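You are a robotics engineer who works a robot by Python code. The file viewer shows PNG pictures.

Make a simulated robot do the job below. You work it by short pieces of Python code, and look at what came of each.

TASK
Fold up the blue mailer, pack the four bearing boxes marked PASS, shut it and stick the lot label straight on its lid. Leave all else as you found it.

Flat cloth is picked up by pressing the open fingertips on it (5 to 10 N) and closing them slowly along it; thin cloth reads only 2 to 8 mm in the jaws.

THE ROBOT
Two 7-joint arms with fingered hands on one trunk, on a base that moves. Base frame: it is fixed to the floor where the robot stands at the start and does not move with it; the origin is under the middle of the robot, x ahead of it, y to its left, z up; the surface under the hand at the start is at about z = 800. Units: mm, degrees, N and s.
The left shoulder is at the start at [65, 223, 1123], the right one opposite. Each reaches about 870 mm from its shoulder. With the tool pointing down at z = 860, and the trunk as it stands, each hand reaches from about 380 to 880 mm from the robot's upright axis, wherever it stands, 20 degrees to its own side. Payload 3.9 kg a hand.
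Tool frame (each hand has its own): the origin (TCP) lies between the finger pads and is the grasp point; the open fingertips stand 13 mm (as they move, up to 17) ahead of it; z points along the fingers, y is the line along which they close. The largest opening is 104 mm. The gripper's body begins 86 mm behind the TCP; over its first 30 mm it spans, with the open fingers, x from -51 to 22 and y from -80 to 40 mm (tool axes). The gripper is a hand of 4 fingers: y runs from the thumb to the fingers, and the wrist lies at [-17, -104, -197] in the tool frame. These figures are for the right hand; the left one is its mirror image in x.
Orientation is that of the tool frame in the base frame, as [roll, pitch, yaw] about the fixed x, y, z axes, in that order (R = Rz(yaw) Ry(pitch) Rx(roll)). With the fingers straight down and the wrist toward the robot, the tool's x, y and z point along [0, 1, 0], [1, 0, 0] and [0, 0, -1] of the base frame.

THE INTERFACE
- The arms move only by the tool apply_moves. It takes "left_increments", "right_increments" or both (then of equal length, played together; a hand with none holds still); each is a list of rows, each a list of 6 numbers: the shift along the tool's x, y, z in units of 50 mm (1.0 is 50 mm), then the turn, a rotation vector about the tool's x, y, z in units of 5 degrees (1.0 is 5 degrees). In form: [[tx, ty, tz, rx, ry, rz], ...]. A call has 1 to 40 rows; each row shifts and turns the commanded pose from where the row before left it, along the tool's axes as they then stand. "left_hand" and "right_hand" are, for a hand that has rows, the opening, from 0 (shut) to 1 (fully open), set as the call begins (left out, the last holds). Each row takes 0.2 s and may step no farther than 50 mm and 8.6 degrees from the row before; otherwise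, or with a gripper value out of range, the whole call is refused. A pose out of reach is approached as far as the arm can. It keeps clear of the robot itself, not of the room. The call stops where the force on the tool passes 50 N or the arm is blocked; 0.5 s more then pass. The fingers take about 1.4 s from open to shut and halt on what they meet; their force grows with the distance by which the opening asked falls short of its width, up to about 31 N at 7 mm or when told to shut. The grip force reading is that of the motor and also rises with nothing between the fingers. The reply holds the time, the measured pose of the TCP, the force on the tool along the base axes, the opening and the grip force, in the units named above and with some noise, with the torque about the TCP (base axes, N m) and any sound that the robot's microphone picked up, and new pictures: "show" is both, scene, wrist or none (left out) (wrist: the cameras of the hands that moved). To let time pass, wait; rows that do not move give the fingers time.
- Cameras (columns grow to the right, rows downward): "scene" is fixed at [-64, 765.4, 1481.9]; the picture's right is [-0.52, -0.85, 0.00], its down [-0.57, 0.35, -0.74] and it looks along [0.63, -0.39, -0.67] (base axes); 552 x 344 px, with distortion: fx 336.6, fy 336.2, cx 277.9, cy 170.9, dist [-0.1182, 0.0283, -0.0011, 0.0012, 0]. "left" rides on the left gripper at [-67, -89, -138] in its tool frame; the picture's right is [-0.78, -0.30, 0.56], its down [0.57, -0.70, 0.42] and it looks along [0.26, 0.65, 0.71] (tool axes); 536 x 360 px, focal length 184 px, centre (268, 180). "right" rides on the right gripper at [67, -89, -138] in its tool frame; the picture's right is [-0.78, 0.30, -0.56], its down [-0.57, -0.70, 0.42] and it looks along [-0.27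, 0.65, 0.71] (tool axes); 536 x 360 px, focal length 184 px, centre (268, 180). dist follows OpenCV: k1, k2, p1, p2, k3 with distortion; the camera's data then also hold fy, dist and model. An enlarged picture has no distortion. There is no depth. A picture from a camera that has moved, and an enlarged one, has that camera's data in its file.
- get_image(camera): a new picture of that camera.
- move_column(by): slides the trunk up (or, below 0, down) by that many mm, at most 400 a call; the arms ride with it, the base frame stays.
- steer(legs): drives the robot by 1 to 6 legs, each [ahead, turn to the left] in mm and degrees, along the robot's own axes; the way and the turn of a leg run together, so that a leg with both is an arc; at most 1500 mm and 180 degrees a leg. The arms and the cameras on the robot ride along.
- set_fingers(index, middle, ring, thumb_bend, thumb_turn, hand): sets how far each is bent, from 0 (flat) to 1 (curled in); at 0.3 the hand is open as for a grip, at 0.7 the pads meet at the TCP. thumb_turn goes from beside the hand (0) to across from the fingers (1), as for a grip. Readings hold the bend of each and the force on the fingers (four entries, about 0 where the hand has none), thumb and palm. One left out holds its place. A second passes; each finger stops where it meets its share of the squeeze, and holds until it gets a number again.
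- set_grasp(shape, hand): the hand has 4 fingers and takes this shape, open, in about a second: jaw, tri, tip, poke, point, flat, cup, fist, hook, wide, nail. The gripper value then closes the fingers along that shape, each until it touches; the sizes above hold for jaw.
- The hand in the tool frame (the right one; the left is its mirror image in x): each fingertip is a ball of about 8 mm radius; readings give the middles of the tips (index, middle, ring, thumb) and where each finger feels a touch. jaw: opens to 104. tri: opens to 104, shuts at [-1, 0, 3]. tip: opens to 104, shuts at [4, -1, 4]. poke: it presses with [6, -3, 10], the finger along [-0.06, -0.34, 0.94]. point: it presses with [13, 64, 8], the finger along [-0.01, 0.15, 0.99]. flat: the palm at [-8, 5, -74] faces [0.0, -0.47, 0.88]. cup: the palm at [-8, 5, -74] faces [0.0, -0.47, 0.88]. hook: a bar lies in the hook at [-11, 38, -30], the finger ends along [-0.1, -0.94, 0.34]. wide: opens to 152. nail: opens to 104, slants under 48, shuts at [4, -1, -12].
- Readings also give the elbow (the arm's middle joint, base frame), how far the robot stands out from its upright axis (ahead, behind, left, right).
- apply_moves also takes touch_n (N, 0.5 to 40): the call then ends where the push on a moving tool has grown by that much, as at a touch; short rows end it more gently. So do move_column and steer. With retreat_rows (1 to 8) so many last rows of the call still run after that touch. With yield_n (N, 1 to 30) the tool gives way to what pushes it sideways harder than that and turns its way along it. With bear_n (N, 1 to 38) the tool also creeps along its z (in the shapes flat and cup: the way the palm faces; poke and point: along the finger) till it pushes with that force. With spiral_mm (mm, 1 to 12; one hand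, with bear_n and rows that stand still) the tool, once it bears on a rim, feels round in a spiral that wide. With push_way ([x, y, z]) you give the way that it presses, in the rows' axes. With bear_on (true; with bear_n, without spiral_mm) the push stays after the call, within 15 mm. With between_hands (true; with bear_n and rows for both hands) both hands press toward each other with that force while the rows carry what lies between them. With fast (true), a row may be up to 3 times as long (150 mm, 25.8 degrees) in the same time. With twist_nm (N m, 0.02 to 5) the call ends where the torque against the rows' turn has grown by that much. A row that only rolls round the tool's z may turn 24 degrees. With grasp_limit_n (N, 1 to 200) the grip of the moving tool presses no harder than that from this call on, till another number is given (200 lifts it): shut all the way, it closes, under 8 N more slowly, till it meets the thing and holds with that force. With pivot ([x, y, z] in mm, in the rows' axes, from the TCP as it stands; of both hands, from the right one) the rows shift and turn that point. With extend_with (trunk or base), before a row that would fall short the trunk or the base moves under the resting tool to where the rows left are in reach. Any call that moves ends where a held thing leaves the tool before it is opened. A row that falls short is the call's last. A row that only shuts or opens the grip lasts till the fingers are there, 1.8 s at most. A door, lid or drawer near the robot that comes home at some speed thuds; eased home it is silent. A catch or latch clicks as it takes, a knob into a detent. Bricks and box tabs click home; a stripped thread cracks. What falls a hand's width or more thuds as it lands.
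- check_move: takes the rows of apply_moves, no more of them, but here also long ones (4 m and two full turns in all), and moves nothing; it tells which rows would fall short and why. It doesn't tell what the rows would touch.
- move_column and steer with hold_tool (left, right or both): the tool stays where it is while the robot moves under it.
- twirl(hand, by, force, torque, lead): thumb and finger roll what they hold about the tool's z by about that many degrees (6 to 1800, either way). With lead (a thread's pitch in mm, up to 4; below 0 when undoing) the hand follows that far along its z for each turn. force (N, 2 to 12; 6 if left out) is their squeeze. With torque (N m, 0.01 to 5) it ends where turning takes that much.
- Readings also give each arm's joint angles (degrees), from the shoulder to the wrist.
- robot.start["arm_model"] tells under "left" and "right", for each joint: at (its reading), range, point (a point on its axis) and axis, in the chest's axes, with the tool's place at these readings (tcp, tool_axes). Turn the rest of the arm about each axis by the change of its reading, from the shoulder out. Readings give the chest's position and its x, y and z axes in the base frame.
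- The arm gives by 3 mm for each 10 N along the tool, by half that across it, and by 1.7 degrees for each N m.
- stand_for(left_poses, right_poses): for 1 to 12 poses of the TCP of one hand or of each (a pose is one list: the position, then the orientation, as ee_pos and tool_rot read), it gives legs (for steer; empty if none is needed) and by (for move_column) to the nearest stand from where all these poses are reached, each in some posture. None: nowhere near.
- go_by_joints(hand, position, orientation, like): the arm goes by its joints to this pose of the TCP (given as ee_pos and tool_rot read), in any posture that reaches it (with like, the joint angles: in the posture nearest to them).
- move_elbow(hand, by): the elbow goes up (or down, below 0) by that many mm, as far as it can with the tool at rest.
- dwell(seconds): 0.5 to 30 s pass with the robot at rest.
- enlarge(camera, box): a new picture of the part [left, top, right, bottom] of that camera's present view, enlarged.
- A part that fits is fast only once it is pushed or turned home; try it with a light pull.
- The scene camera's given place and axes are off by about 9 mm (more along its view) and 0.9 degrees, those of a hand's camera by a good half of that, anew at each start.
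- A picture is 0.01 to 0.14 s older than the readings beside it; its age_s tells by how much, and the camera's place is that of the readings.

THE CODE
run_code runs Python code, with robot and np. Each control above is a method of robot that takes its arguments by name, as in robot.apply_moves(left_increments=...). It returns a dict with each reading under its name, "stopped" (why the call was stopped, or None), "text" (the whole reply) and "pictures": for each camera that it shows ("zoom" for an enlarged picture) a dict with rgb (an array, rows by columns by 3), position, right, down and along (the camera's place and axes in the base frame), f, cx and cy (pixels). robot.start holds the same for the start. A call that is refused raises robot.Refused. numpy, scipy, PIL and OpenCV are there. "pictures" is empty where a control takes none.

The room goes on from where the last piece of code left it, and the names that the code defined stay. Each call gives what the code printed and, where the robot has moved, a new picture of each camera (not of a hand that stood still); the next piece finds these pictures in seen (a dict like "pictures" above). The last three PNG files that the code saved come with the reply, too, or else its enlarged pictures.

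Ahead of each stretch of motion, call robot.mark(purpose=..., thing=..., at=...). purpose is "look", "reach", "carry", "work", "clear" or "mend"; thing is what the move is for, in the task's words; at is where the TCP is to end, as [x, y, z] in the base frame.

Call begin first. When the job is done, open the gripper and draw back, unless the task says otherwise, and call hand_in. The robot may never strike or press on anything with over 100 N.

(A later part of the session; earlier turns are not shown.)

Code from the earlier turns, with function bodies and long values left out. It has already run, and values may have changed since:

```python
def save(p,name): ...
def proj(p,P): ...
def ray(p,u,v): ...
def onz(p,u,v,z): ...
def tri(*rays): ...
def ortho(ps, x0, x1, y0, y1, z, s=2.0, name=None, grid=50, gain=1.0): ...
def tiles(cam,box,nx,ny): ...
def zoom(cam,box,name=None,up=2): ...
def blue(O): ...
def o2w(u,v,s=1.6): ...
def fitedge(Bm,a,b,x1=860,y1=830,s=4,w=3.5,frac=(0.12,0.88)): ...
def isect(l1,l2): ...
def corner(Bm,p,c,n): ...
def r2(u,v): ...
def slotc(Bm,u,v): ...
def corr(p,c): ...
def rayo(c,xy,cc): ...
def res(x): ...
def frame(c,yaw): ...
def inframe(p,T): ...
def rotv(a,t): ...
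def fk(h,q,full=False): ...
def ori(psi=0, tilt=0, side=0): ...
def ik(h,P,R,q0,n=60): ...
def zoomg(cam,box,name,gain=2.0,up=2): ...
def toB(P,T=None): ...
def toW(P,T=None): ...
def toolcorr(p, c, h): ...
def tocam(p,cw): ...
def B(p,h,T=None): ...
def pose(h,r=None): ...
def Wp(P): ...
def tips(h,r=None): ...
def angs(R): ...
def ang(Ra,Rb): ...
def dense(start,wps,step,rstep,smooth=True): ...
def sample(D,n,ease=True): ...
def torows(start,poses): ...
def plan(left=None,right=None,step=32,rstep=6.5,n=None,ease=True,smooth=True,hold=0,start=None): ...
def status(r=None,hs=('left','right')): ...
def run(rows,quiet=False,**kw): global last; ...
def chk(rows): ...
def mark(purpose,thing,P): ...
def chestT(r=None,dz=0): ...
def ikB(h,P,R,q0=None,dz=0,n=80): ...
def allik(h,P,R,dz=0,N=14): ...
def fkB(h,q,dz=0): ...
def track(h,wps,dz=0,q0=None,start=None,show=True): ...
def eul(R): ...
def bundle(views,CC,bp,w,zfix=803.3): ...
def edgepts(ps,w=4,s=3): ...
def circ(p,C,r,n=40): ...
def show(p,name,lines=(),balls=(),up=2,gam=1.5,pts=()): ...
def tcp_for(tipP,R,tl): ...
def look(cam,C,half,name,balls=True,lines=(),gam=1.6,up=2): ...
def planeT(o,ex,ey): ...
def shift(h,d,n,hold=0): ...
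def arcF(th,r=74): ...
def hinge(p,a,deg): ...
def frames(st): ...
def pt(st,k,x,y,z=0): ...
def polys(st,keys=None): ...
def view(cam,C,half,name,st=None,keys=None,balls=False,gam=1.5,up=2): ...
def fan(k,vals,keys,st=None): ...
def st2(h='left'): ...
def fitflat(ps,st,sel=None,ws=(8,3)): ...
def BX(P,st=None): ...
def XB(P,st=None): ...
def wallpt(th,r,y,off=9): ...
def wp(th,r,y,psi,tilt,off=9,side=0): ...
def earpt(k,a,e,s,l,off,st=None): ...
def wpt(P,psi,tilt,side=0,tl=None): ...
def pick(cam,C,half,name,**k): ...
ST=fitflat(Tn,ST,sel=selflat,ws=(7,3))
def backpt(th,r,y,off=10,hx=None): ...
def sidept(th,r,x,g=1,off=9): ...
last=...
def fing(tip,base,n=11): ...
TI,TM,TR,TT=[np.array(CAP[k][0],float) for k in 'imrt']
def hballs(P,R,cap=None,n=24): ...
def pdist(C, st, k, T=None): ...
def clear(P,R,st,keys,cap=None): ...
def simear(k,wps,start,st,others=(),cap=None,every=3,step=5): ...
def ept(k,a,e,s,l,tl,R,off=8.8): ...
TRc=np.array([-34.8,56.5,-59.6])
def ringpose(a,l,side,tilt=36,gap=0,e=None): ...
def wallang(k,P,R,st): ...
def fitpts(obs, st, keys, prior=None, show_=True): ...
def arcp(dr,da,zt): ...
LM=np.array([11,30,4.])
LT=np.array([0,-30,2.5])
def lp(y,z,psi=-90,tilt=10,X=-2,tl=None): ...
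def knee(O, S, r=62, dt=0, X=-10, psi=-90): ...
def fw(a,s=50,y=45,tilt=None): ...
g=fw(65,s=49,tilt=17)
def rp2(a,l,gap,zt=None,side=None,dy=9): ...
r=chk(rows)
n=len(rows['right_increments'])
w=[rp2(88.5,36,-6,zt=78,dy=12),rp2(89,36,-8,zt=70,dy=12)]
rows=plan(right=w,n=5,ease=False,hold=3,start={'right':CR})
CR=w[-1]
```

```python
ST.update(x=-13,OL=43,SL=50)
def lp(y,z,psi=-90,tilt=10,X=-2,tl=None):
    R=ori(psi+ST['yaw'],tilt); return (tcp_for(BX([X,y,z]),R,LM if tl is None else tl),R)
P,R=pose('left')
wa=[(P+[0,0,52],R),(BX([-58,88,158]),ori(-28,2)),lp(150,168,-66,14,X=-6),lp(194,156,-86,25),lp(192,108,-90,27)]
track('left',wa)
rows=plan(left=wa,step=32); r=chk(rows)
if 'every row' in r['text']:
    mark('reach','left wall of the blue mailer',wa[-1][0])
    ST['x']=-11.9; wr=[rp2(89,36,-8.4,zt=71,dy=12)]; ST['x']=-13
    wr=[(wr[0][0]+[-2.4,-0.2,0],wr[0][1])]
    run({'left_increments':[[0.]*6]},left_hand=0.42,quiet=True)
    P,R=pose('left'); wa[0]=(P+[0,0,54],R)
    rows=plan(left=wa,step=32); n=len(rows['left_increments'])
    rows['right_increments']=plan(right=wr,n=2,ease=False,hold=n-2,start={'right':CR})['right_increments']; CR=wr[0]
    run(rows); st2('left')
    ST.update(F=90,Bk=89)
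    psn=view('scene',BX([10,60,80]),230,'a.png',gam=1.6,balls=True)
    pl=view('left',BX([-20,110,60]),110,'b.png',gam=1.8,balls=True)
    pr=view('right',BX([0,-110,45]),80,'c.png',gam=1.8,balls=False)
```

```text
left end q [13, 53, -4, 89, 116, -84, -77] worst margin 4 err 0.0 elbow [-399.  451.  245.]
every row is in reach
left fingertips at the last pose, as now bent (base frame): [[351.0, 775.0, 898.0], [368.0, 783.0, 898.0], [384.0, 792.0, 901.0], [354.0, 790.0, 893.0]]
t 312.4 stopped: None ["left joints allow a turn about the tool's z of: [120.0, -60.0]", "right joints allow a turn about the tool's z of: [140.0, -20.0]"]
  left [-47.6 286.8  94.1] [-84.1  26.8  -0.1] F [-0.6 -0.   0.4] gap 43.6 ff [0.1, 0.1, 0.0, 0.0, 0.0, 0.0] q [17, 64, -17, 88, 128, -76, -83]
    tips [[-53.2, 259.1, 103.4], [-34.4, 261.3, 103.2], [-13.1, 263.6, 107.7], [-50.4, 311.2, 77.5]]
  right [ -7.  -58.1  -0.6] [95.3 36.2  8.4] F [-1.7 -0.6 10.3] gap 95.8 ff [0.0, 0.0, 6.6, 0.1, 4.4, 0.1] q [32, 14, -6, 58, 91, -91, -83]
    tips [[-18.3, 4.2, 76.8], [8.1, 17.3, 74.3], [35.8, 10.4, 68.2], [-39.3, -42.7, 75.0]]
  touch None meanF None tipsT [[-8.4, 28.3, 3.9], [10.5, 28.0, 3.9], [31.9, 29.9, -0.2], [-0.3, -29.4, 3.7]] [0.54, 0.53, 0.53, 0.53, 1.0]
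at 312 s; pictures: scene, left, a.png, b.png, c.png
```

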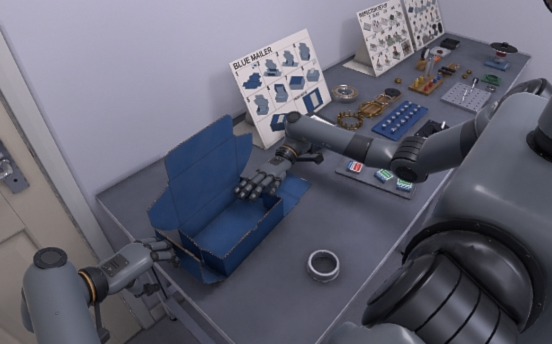

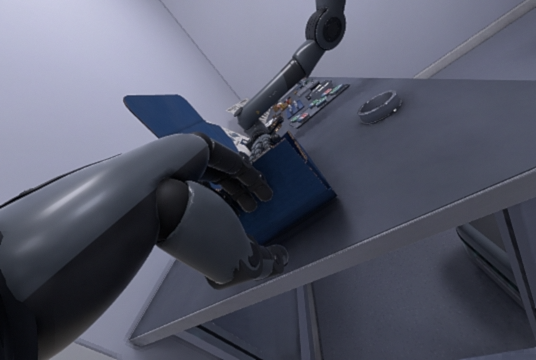

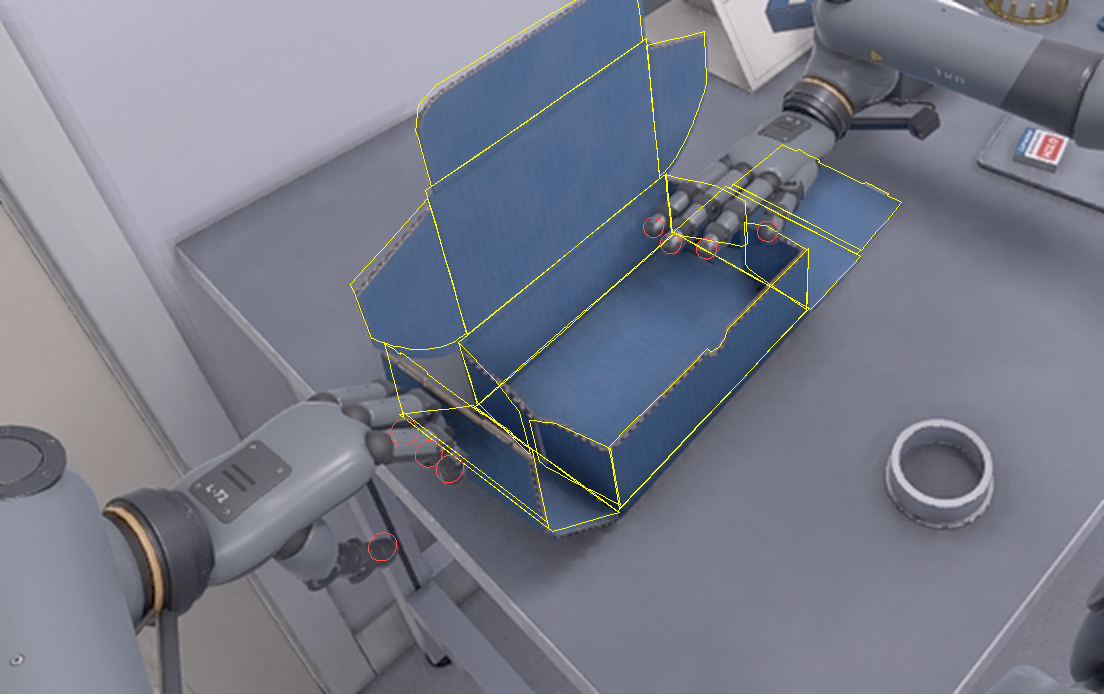

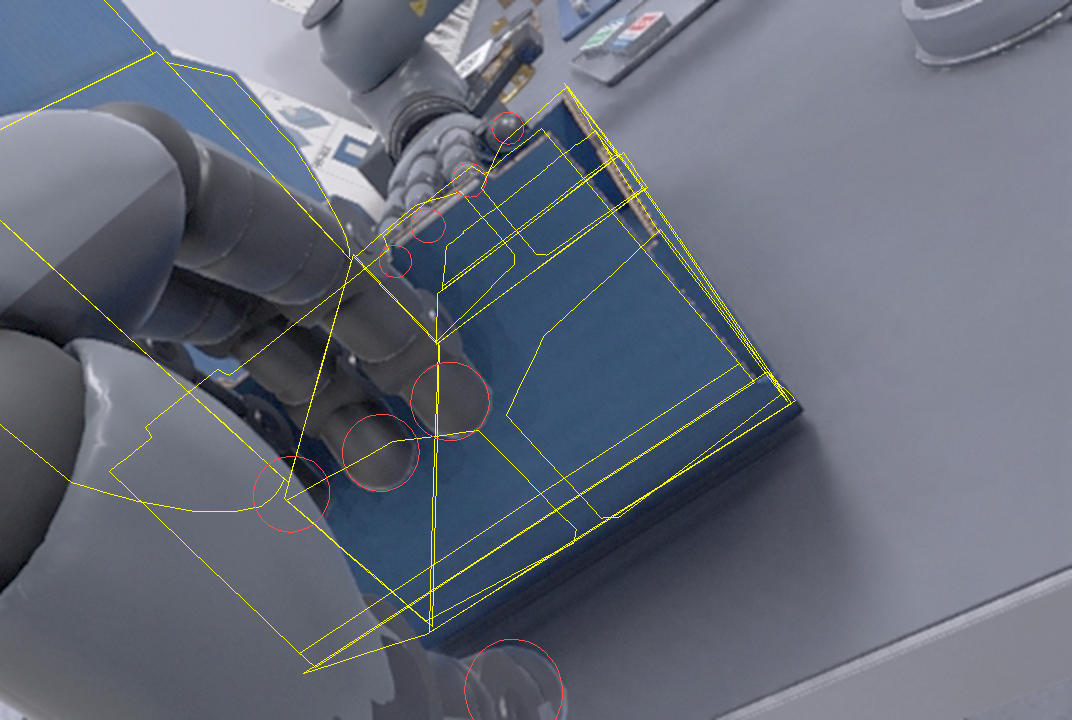

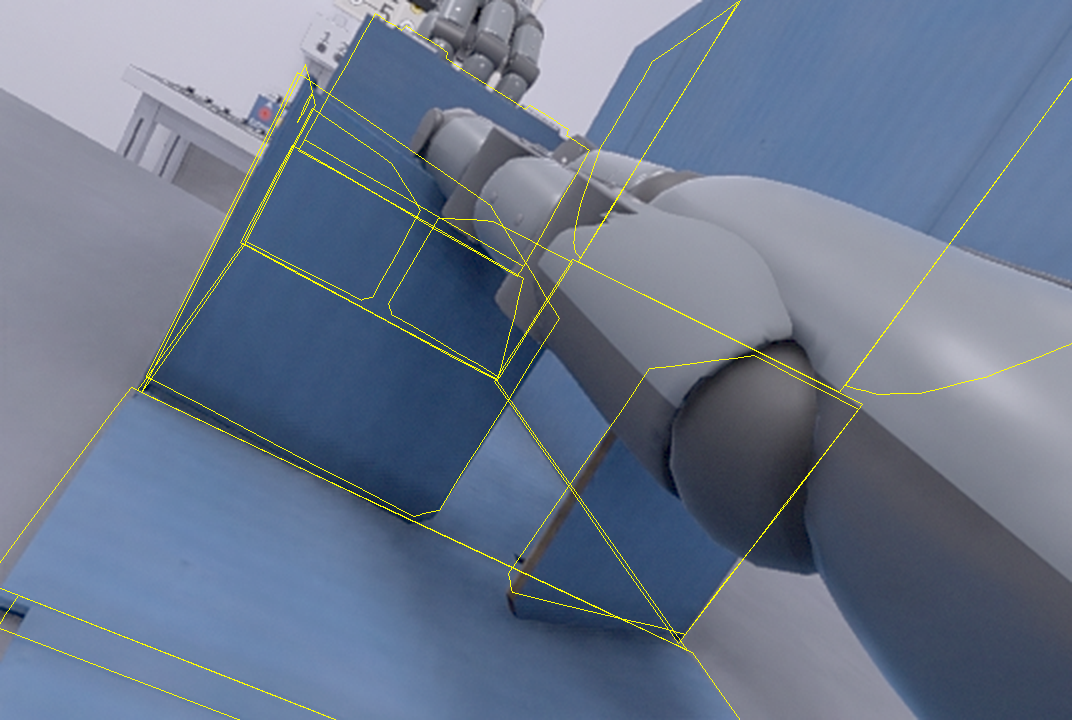

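```python
wb=[lp(175,102,-90,27),lp(142,111,-90,26),lp(108,110,-90,25),lp(84,98,-90,24),lp(73.5,83,-90,23)]
for P_,R_ in wb: print(np.round(XB(P_+R_@LT),1))
rows=plan(left=wb[:3],step=14,rstep=4)
mark('work','left wall of the blue mailer',wb[-1][0])
run(rows,quiet=True); status()
if min(last['right_finger forces'][2],last['right_finger forces'][4])>1.5:
    run(plan(left=wb[3:],step=10,rstep=4,hold=2,ease=False)); st2('left'); status(hs=['right'])
ST.update(OL=89,SL=90,eFL=90,eBL=90)
psn=view('scene',BX([0,80,70]),160,'a.png',gam=1.6,balls=True)
pl=view('left',BX([-20,90,60]),100,'b.png',gam=1.8,balls=True)
pr=view('right',BX([0,100,70]),110,'c.png',gam=1.8,balls=True)
```

```text
[-13.  229.1  76.1]
[-13.  196.6  86. ]
[-13. 163.  86.]
[-13.  139.4  75. ]
[-13.  129.3  60.9]
t 315.2 stopped: None ["left joints allow a turn about the tool's z of: [130.0, -40.0]"]
  left [-40.6 200.3 100.5] [-84.7  25.   -0.2] F [-1.   1.  -0.2] gap 44.8 ff [0.2, 0.3, 0.0, 0.1, 0.0, 0.0] q [22, 62, -24, 98, 122, -65, -73]
    tips [[-48.3, 170.9, 109.7], [-26.5, 172.9, 109.4], [-6.3, 176.3, 113.2], [-43.4, 226.9, 84.6]]
  right [ -6.8 -58.1  -0.8] [95.5 36.2  8.8] F [ 0.6 -1.  10.5] gap 95.8 ff [0.1, 0.0, 5.2, 0.0, 5.9, 0.0] q [33, 14, -6, 57, 91, -91, -83]
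    tips [[-17.8, 4.1, 76.6], [8.6, 17.3, 73.9], [35.9, 10.1, 66.2], [-38.8, -44.0, 75.5]]
t 317.1 stopped: None ["left joints allow a turn about the tool's z of: [130.0, -40.0]"]
  left [-35.6 170.6  74.9] [-84.3  23.1   0.1] F [-0.3  0.8  1.7] gap 43.2 ff [0.0, 1.8, 0.0, 0.0, 0.0, 0.0] q [24, 58, -29, 98, 116, -61, -70]
    tips [[-42.3, 141.5, 82.5], [-21.3, 143.0, 82.9], [-1.1, 146.4, 86.8], [-38.5, 197.6, 59.9]]
  touch [None, [-22.9, 141.3, 73.5], None, None] meanF [0.38 0.42 1.94] tipsT [[-9.6, 29.0, 4.1], [11.5, 29.7, 4.0], [31.9, 29.9, -0.2], [-0.3, -30.9, 3.1]] [0.54, 0.53, 0.53, 0.52, 1.0]
t 317.1 stopped: None ["left joints allow a turn about the tool's z of: [130.0, -40.0]"]
  right [ -7.1 -57.9  -0.8] [95.5 36.2  8.9] F [ 0.6 -1.7 11.2] gap 95.8 ff [0.1, 0.1, 5.8, 0.1, 5.3, 0.1] q [33, 14, -6, 57, 91, -91, -83]
    tips [[-17.9, 4.3, 76.6], [8.4, 17.5, 73.9], [36.6, 10.5, 69.2], [-39.5, -43.8, 75.0]]
at 317 s; pictures: scene, left, a.png, b.png, c.png
```

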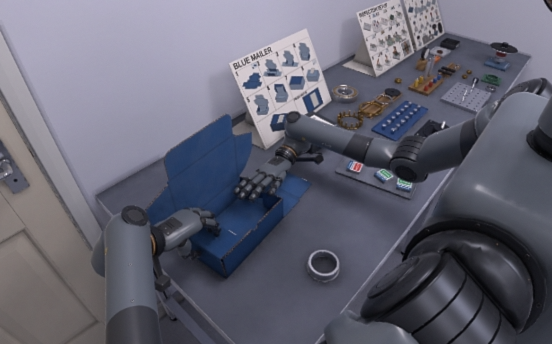

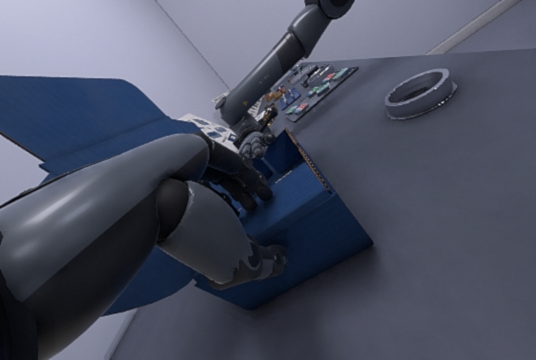

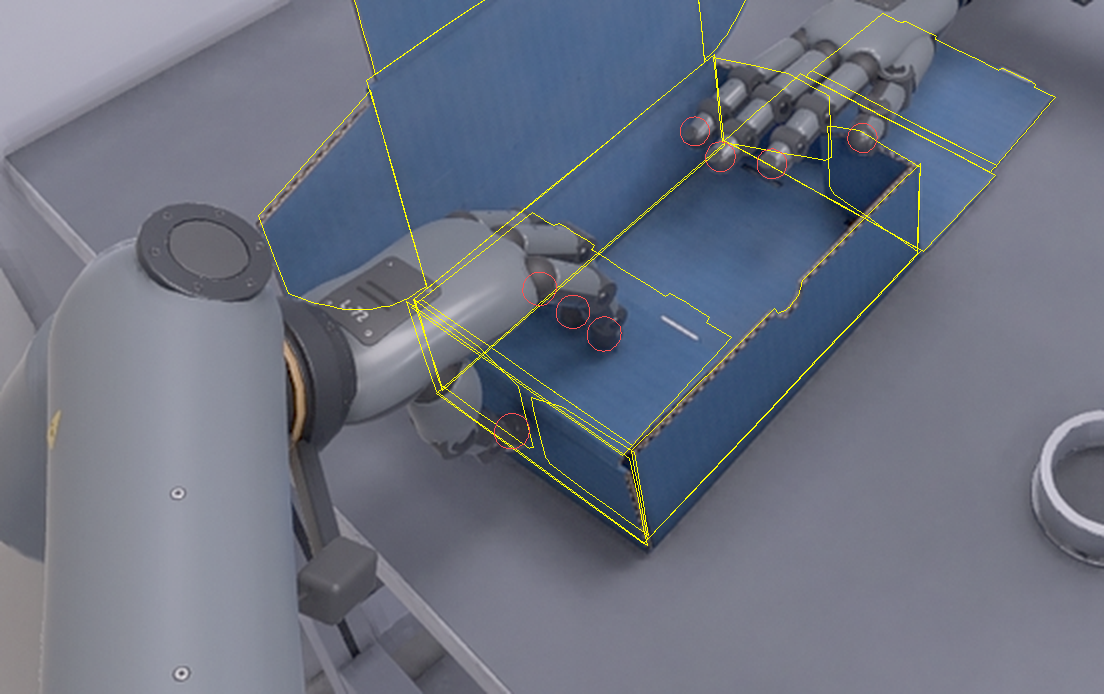

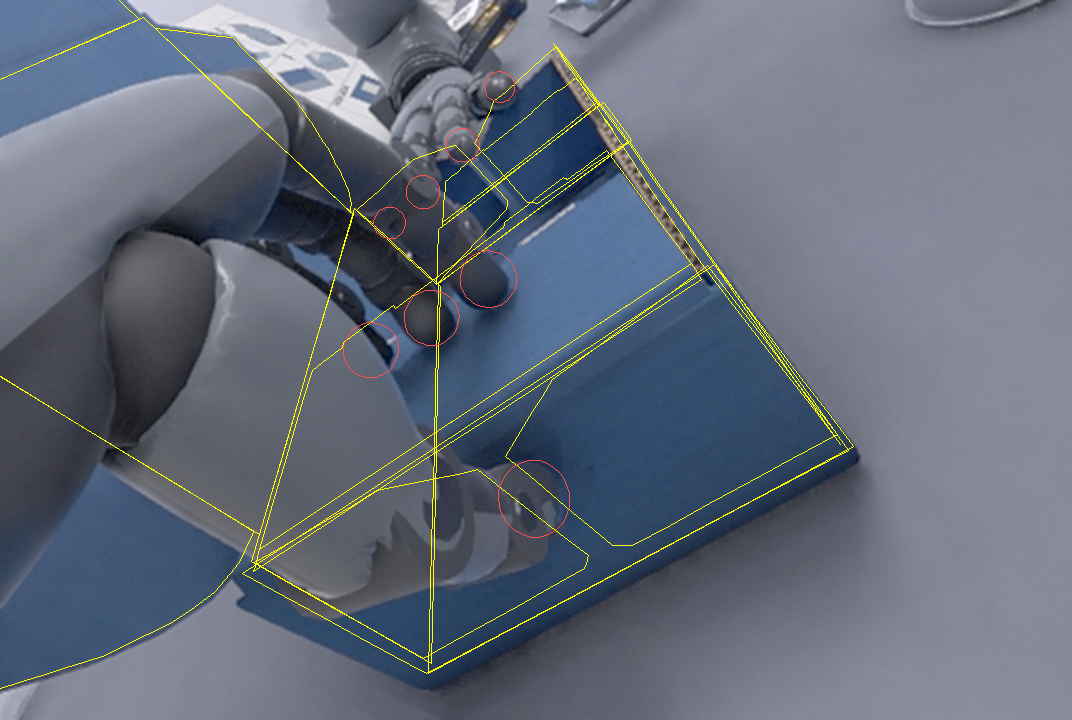

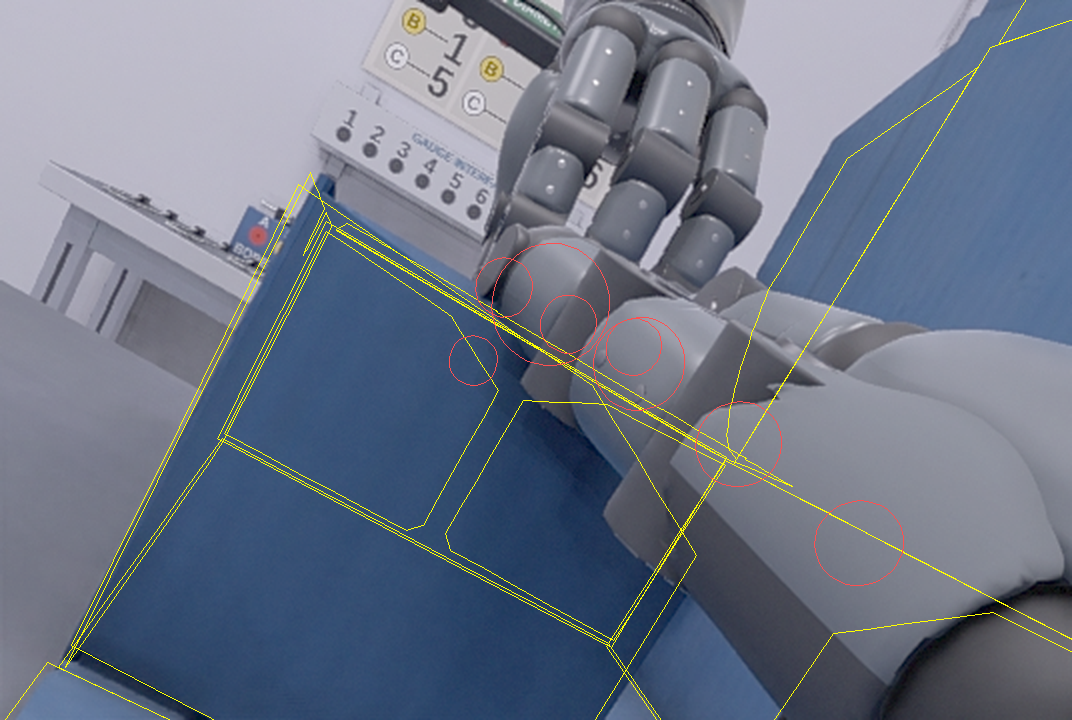

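```python
wc=[lp(127.5,52,-90,18,X=-13,tl=LT),lp(127,39,-90,12,X=-13,tl=LT),lp(127,28,-90,8,X=-13,tl=LT)]
for P_,R_ in wc: print(np.round(XB(P_+R_@LM),1))
mark('work','left wall of the blue mailer',wc[-1][0])
run(plan(left=wc,step=9,rstep=3,hold=2),touch_n=12); st2('left'); status(hs=['right'])
ST.update(OL=90,SL=70,IL=70)
psn=view('scene',BX([0,80,60]),140,'a.png',gam=1.8,balls=True)
pl=view('left',BX([-30,95,50]),80,'b.png',gam=2.0,balls=True)
```

```text
[-2.  70.  69.1]
[-2. 68. 50.]
[-2.  67.4 34.9]
t 319.8 stopped: None ["left joints allow a turn about the tool's z of: [150.0, -160.0]"]
  left [-34.5 162.9  36.8] [-84.6   8.2   0. ] F [-0.2 -0.3  1.5] gap 43.3 ff [0.6, 0.7, 0.1, 0.0, 0.8, 0.0] q [31, 58, -41, 101, 100, -58, -58]
    tips [[-41.0, 132.5, 36.9], [-20.3, 134.1, 37.0], [0.0, 136.4, 41.2], [-36.9, 192.1, 29.4]]
  touch [[-42.3, 136.6, 32.2], [-20.3, 138.8, 32.7], None, [-37.0, 184.0, 30.5]] meanF [-0.43 -0.04  1.44] tipsT [[-9.3, 29.3, 4.1], [11.5, 29.7, 4.0], [31.9, 29.9, -0.2], [0.4, -30.1, 3.1]] [0.53, 0.53, 0.53, 0.53, 1.0]
t 319.8 stopped: None ["left joints allow a turn about the tool's z of: [150.0, -160.0]"]
  right [ -7.4 -57.7  -0.5] [95.5 36.2  8.8] F [ 0.1 -0.3 10.6] gap 95.8 ff [0.0, 0.1, 5.7, 0.1, 4.5, 0.0] q [32, 14, -6, 58, 91, -91, -83]
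    tips [[-18.4, 4.5, 76.9], [8.0, 17.7, 74.2], [36.1, 10.9, 68.2], [-38.1, -43.5, 76.1]]
at 320 s; pictures: scene, left, a.png, b.png
```

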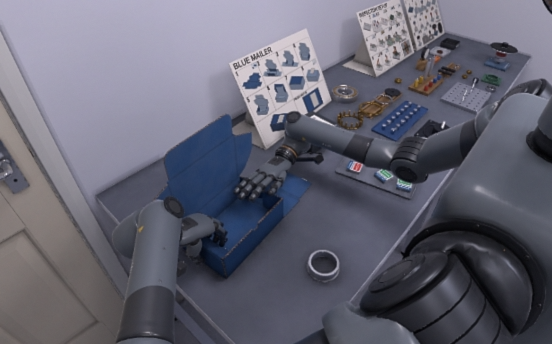

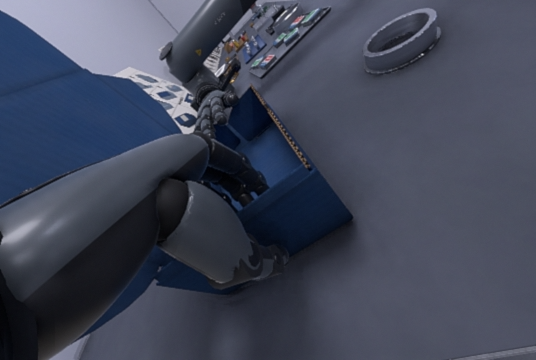

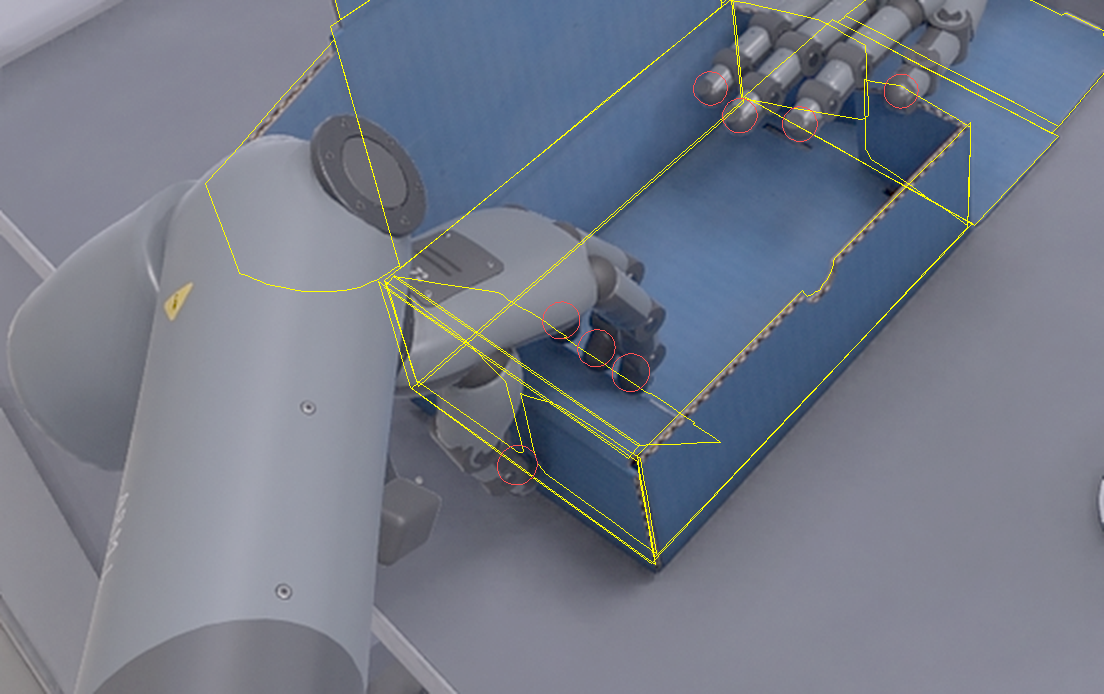

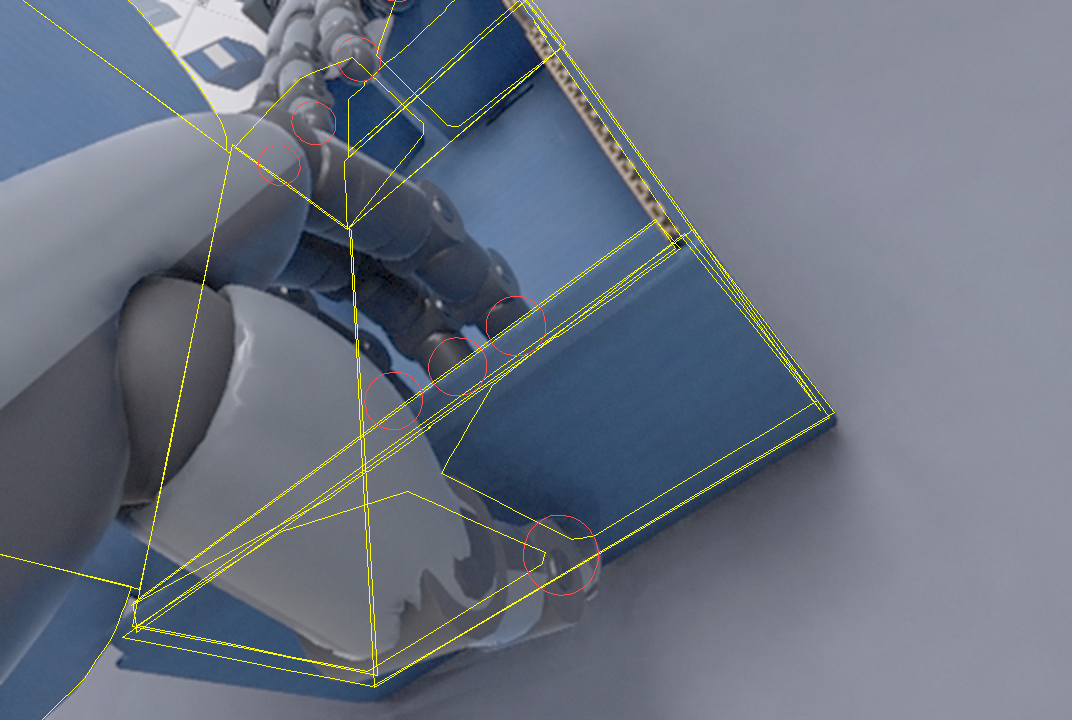

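```python
mark('work','left wall of the blue mailer',pose('left')[0])
last=robot.set_fingers(index=0.8,middle=0.8,ring=0.8,hand='left'); status(); st2('left')
ST.update(SL=90,IL=90)
psn=view('scene',BX([0,80,60]),140,'a.png',gam=1.8,balls=True)
pl=view('left',BX([-30,95,50]),80,'b.png',gam=2.0,balls=True)
```

```text
t 321.1 stopped: None []
  left [-35.4 160.   35.2] [-85.2   8.1   0. ] F [ 0.8 -6.6  0. ] gap 37.4 ff [0.0, 0.1, 7.1, 0.1, 1.7, 0.0] q [31, 58, -42, 101, 100, -58, -58]
    tips [[-42.2, 139.0, 32.7], [-22.7, 141.1, 32.8], [-5.6, 161.0, 44.6], [-38.2, 190.0, 28.4]]
  right [ -7.  -59.    1.6] [95.5 36.2  7.9] F [ 1.5  0.9 14.5] gap 95.8 ff [0.1, 0.1, 13.2, 0.1, 0.3, 0.0] q [32, 14, -6, 58, 90, -91, -83]
    tips [[-19.2, 3.1, 78.9], [7.2, 16.3, 76.7], [36.3, 9.7, 71.1], [-38.8, -44.9, 77.7]]
  touch [None, None, [-2.3, 164.7, 38.1], [-37.6, 182.6, 27.1]] meanF [ 0.04 -2.37  0.55] tipsT [[-8.6, 19.8, 5.3], [11.1, 19.3, 5.1], [29.7, 2.8, -9.1], [-0.3, -30.8, 2.5]] [0.59, 0.6, 0.74, 0.6, 1.0]
at 321 s; pictures: scene, left, a.png, b.png
```

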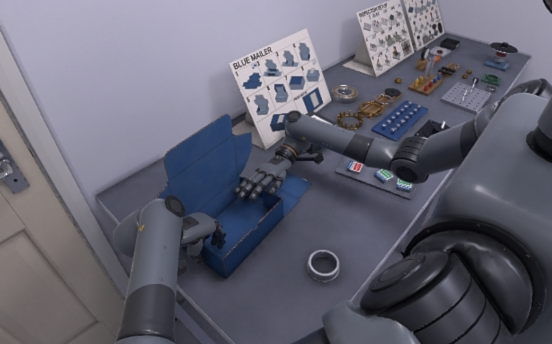

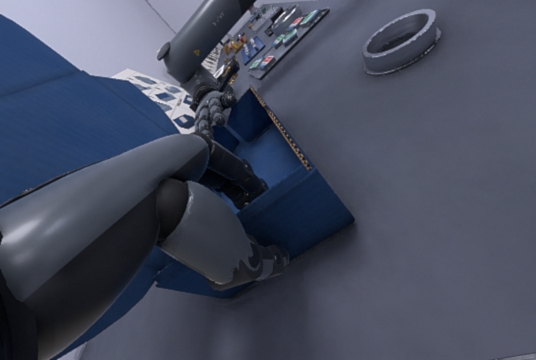

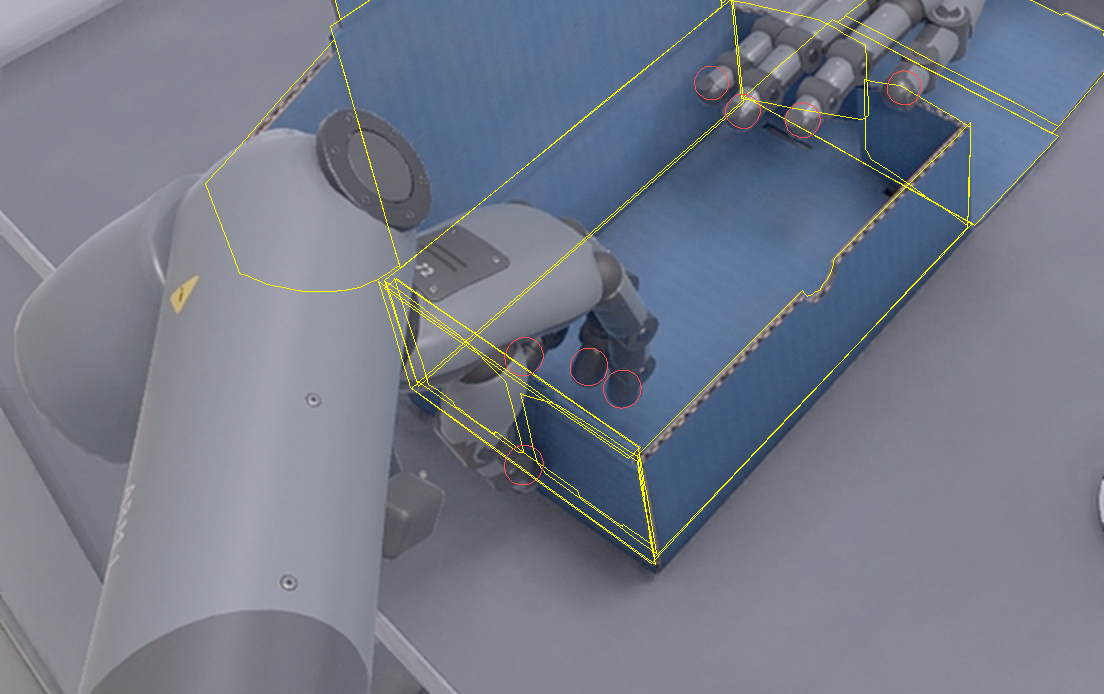

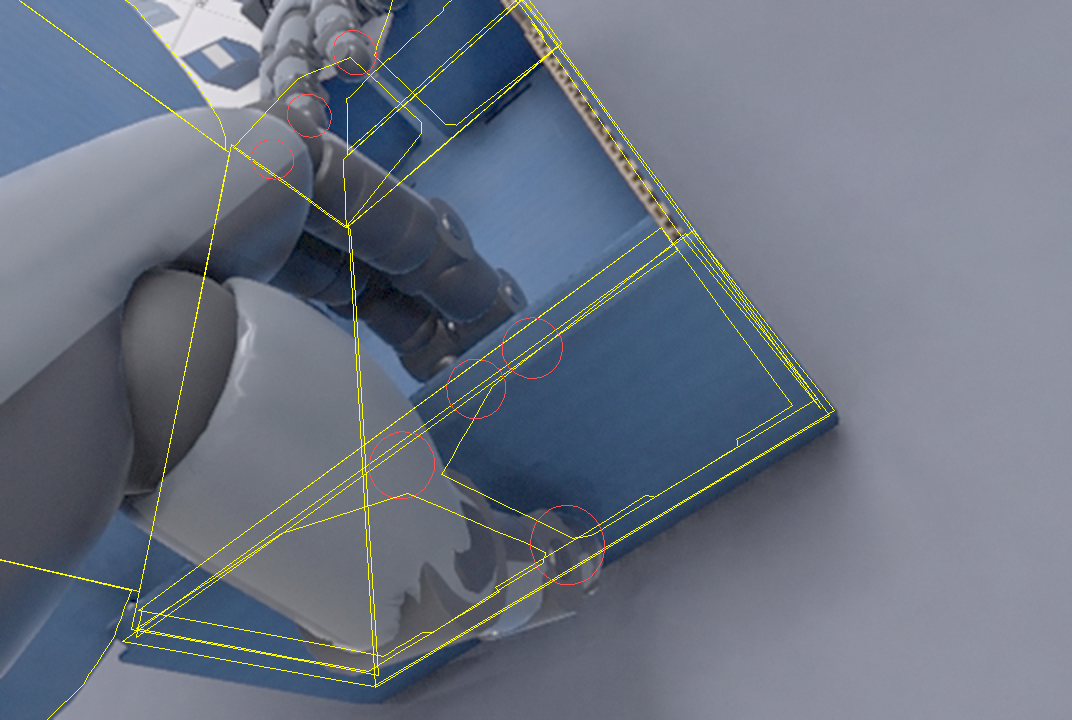

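```python
look('scene',BX([-55,105,60]),36,'a.png',balls=False,gam=2.0,lines=polys(ST,['SL']))
look('left',BX([-55,108,68]),28,'b.png',balls=False,gam=2.2)
look('right',BX([0,-110,45]),80,'c.png',balls=False,gam=2.0,lines=polys(ST,['eFR','eBR','base','OR']))
print(last['text'])
```

```text
time: 321.1
left_ee_pos: [405.4, 668.4, 838.6]
left_tool_rot: [171.9, 0.0, 22.9]
left_wrist_force: [2.8, -6.0, 0.0]
left_mean force: [0.78, -2.24, 0.55]
left_torque: [0.02, 0.03, -0.26]
left_finger_gap: 37.4
left_grip_force: 4.4
left_shape: fingers
left_bend: [0.59, 0.6, 0.74, 0.6, 1.0]
left_finger forces: [0.0, 0.1, 7.1, 0.1, 1.7, 0.0]
left_fingertips: [[-8.6, 19.8, 5.3], [11.1, 19.3, 5.1], [29.7, 2.8, -9.1], [-0.3, -30.8, 2.5]]
left_touch: [-, -, [33.3, -1.5, -3.2], [-0.4, -23.6, 4.8]]
left_joint angles: [30.9, 57.8, -41.5, 100.8, 100.4, -58.2, -57.9]
left_elbow: [29.7, 847.2, 1086.0]
right_ee_pos: [500.5, 469.1, 805.0]
right_tool_rot: [143.8, -7.9, -156.4]
right_wrist_force: [1.2, 1.3, 14.5]
right_mean force: [0.51, 0.15, 11.65]
right_torque: [0.2, -0.5, 0.05]
right_finger_gap: 95.8
right_grip_force: 0.0
right_shape: flat
right_bend: [0.0, 0.0, 0.0, 0.7, 0.0]
right_finger forces: [0.1, 0.1, 13.2, 0.1, 0.3, 0.0]
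right_fingertips: [[16.8, 95.6, -23.9], [-10.8, 105.1, -18.9], [-39.6, 96.6, -23.1], [40.5, 55.9, -47.4]]
right_touch: [-, -, [-36.8, 42.3, -57.9], -]
right_joint angles: [32.4, 13.8, -5.6, 58.4, 90.5, -91.0, -83.0]
right_elbow: [290.8, 184.3, 989.9]
trunk travel left (down, up): [-665.0, 275.0]
robot x, y, heading: [-40.2, 358.4, 18.1]
stands out: [640.0, 240.0, 521.0, 333.0]
chest position: [-42.2, 356.2, 1211.5]
chest axes: [[0.9502, 0.3117, 0.0014], [-0.3117, 0.9502, 0.0005], [-0.0012, -0.0009, 1.0]]
at 321 s; pictures: a.png, b.png, c.png
```

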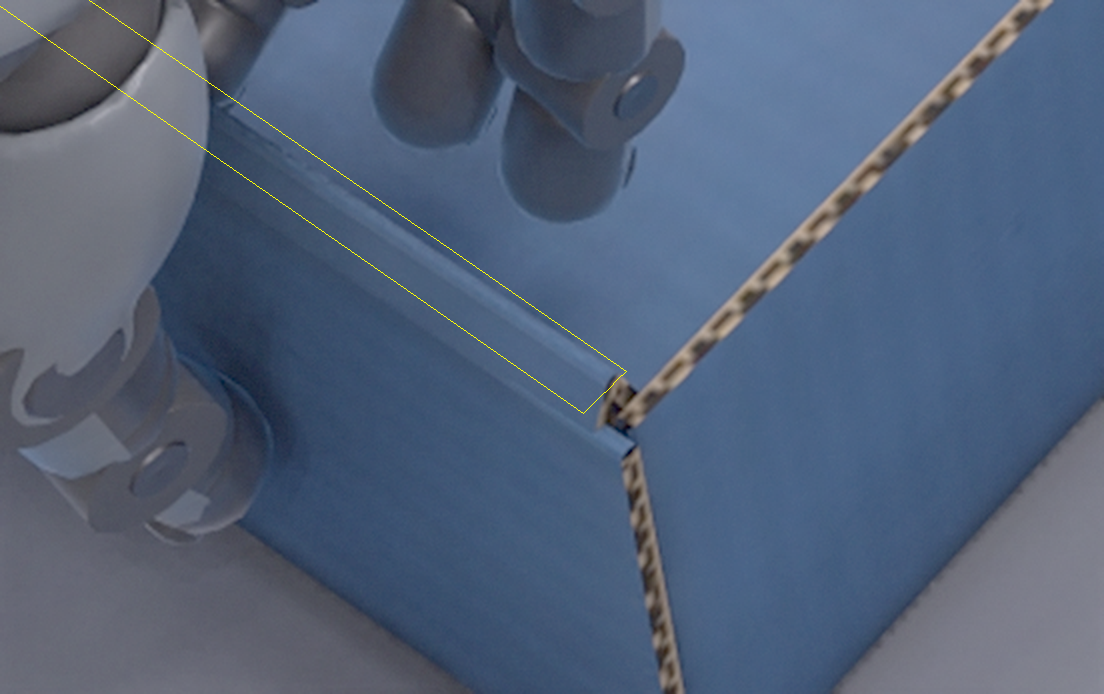

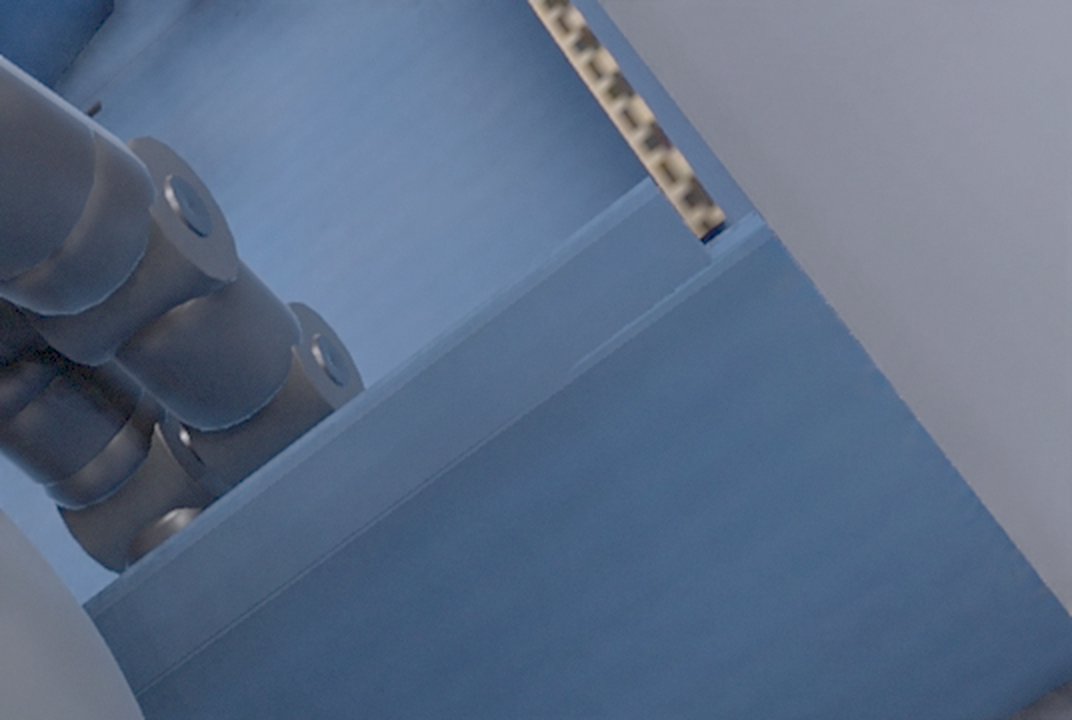

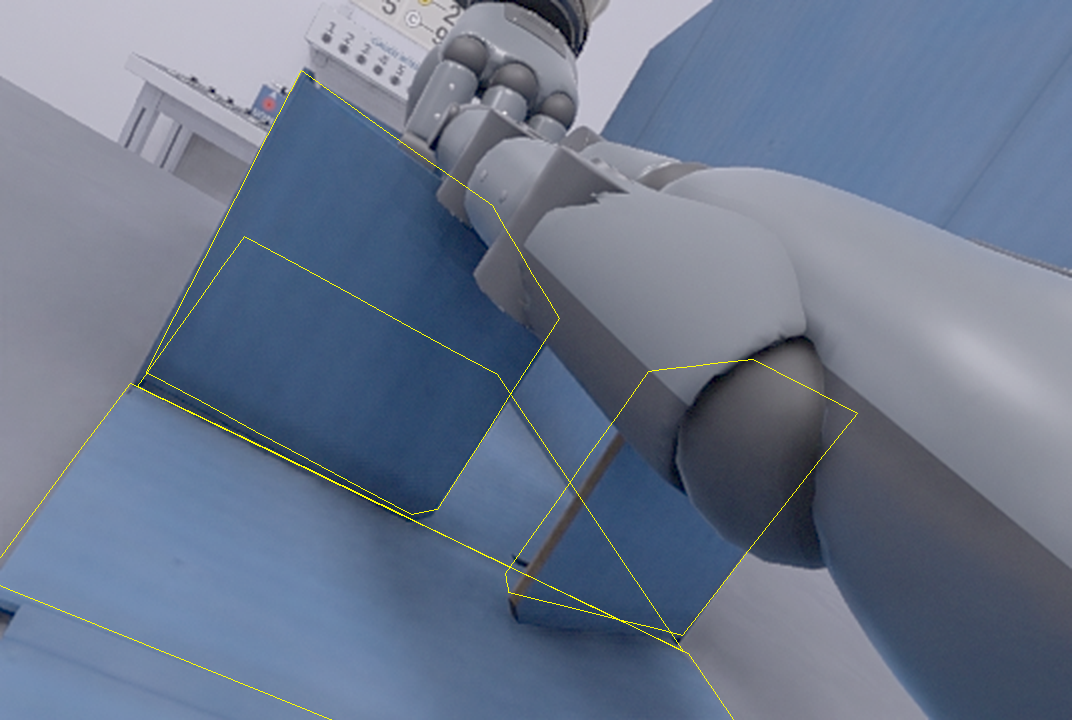

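```python
last=robot.set_fingers(index=0.8,middle=0.8,hand='left'); status(); st2('left')
psn=view('scene',BX([0,80,60]),140,'a.png',gam=1.8,balls=True)
look('left',BX([-55,108,68]),40,'b.png',balls=False,gam=2.2)
```

```text
t 322.5 stopped: None []
  left [-35.2 159.7  35.3] [-85.    8.   -0.1] F [-0.1 -6.3  0.9] gap 18.6 ff [2.1, 4.9, 5.0, 0.0, 6.0, 0.0] q [31, 58, -42, 101, 100, -58, -58]
    tips [[-42.1, 163.2, 40.4], [-24.8, 165.9, 41.7], [-6.6, 168.6, 49.0], [-38.4, 194.1, 27.6]]
  right [ -8.4 -59.4  -2.2] [95.5 36.2  9.3] F [-0.1  0.3  8. ] gap 95.8 ff [0.0, 0.1, 1.1, 0.0, 7.9, 0.1] q [33, 14, -6, 57, 91, -91, -82]
    tips [[-18.7, 2.9, 75.2], [7.6, 16.1, 72.3], [36.2, 7.8, 66.9], [-39.2, -44.5, 75.2]]
  touch [[-43.2, 169.3, 38.3], [-27.6, 170.8, 35.6], [-3.1, 174.8, 42.8], [-38.0, 187.7, 27.3]] meanF [ 0.68 -6.28  0.54] tipsT [[-6.6, -3.3, -5.6], [10.9, -4.3, -7.1], [29.3, -4.4, -14.5], [-0.2, -35.2, 2.8]] [0.76, 0.76, 0.77, 0.6, 1.0]
at 323 s; pictures: scene, left, a.png, b.png
```

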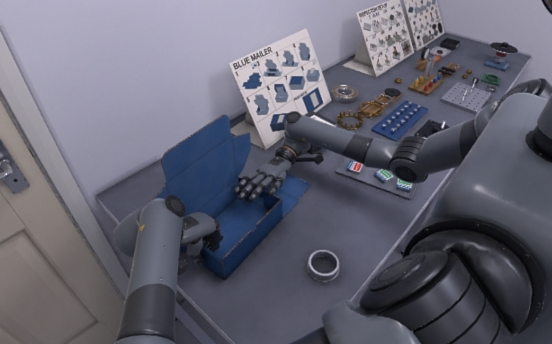

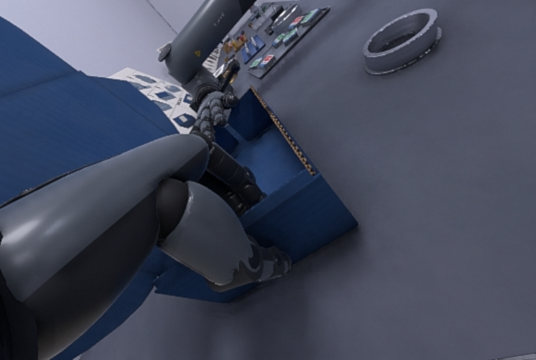

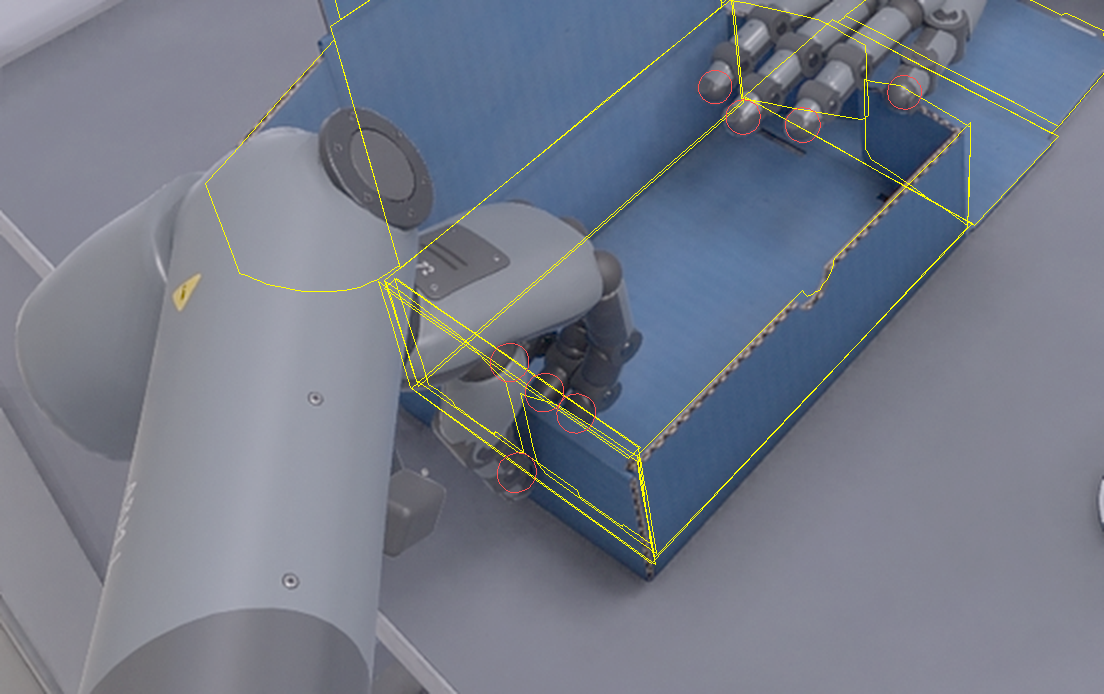

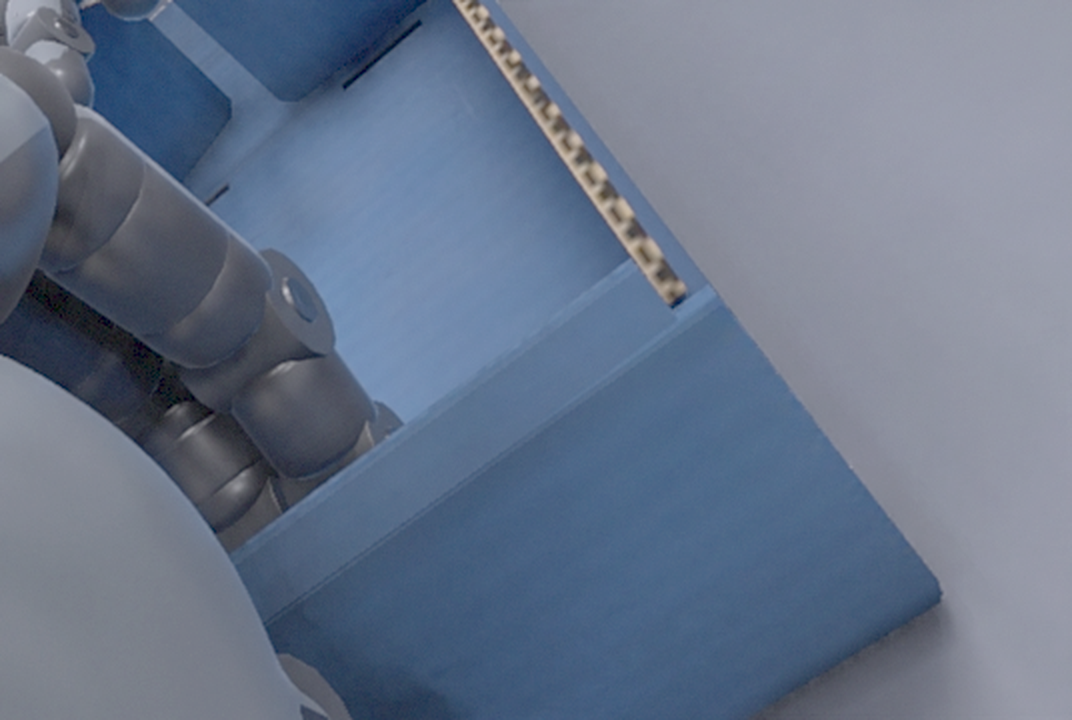

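```python
last=robot.set_fingers(index=0.87,middle=0.87,ring=0.87,thumb_bend=0.66,hand='left'); status(); st2('left')
psn=view('scene',BX([0,80,60]),140,'a.png',gam=1.8,balls=True)
look('left',BX([-55,108,68]),40,'b.png',balls=False,gam=2.2)
look('scene',BX([-55,105,60]),36,'c.png',balls=False,gam=2.0)
```

```text
t 323.9 stopped: None []
  left [-35.4 161.4  35.8] [-85.4   7.5   0. ] F [ 0.4 -5.7  1.4] gap 17.1 ff [3.4, 8.4, 9.3, 0.0, 16.3, 0.0] q [31, 58, -42, 101, 100, -59, -58]
    tips [[-41.7, 168.1, 41.4], [-25.0, 168.4, 45.0], [-7.1, 171.4, 50.4], [-38.4, 195.4, 27.2]]
  right [ -6.3 -58.2   1.8] [95.5 36.2  8.1] F [ 2.4  0.6 13.2] gap 95.8 ff [0.1, 0.0, 12.9, 0.1, 0.6, 0.0] q [32, 14, -6, 58, 90, -91, -83]
    tips [[-18.3, 4.0, 79.1], [8.2, 17.2, 76.8], [37.0, 10.4, 71.4], [-38.4, -43.8, 77.3]]
  touch [[-43.4, 172.5, 41.6], [-29.1, 173.8, 38.4], [-3.8, 178.4, 43.2], [-37.0, 189.2, 25.6]] meanF [ 0.63 -6.45  1.67] tipsT [[-5.7, -6.4, -6.5], [11.0, -4.9, -10.0], [29.0, -5.8, -15.5], [-0.2, -35.0, 4.0]] [0.77, 0.77, 0.78, 0.7, 1.0]
at 324 s; pictures: scene, a.png, b.png, c.png
```

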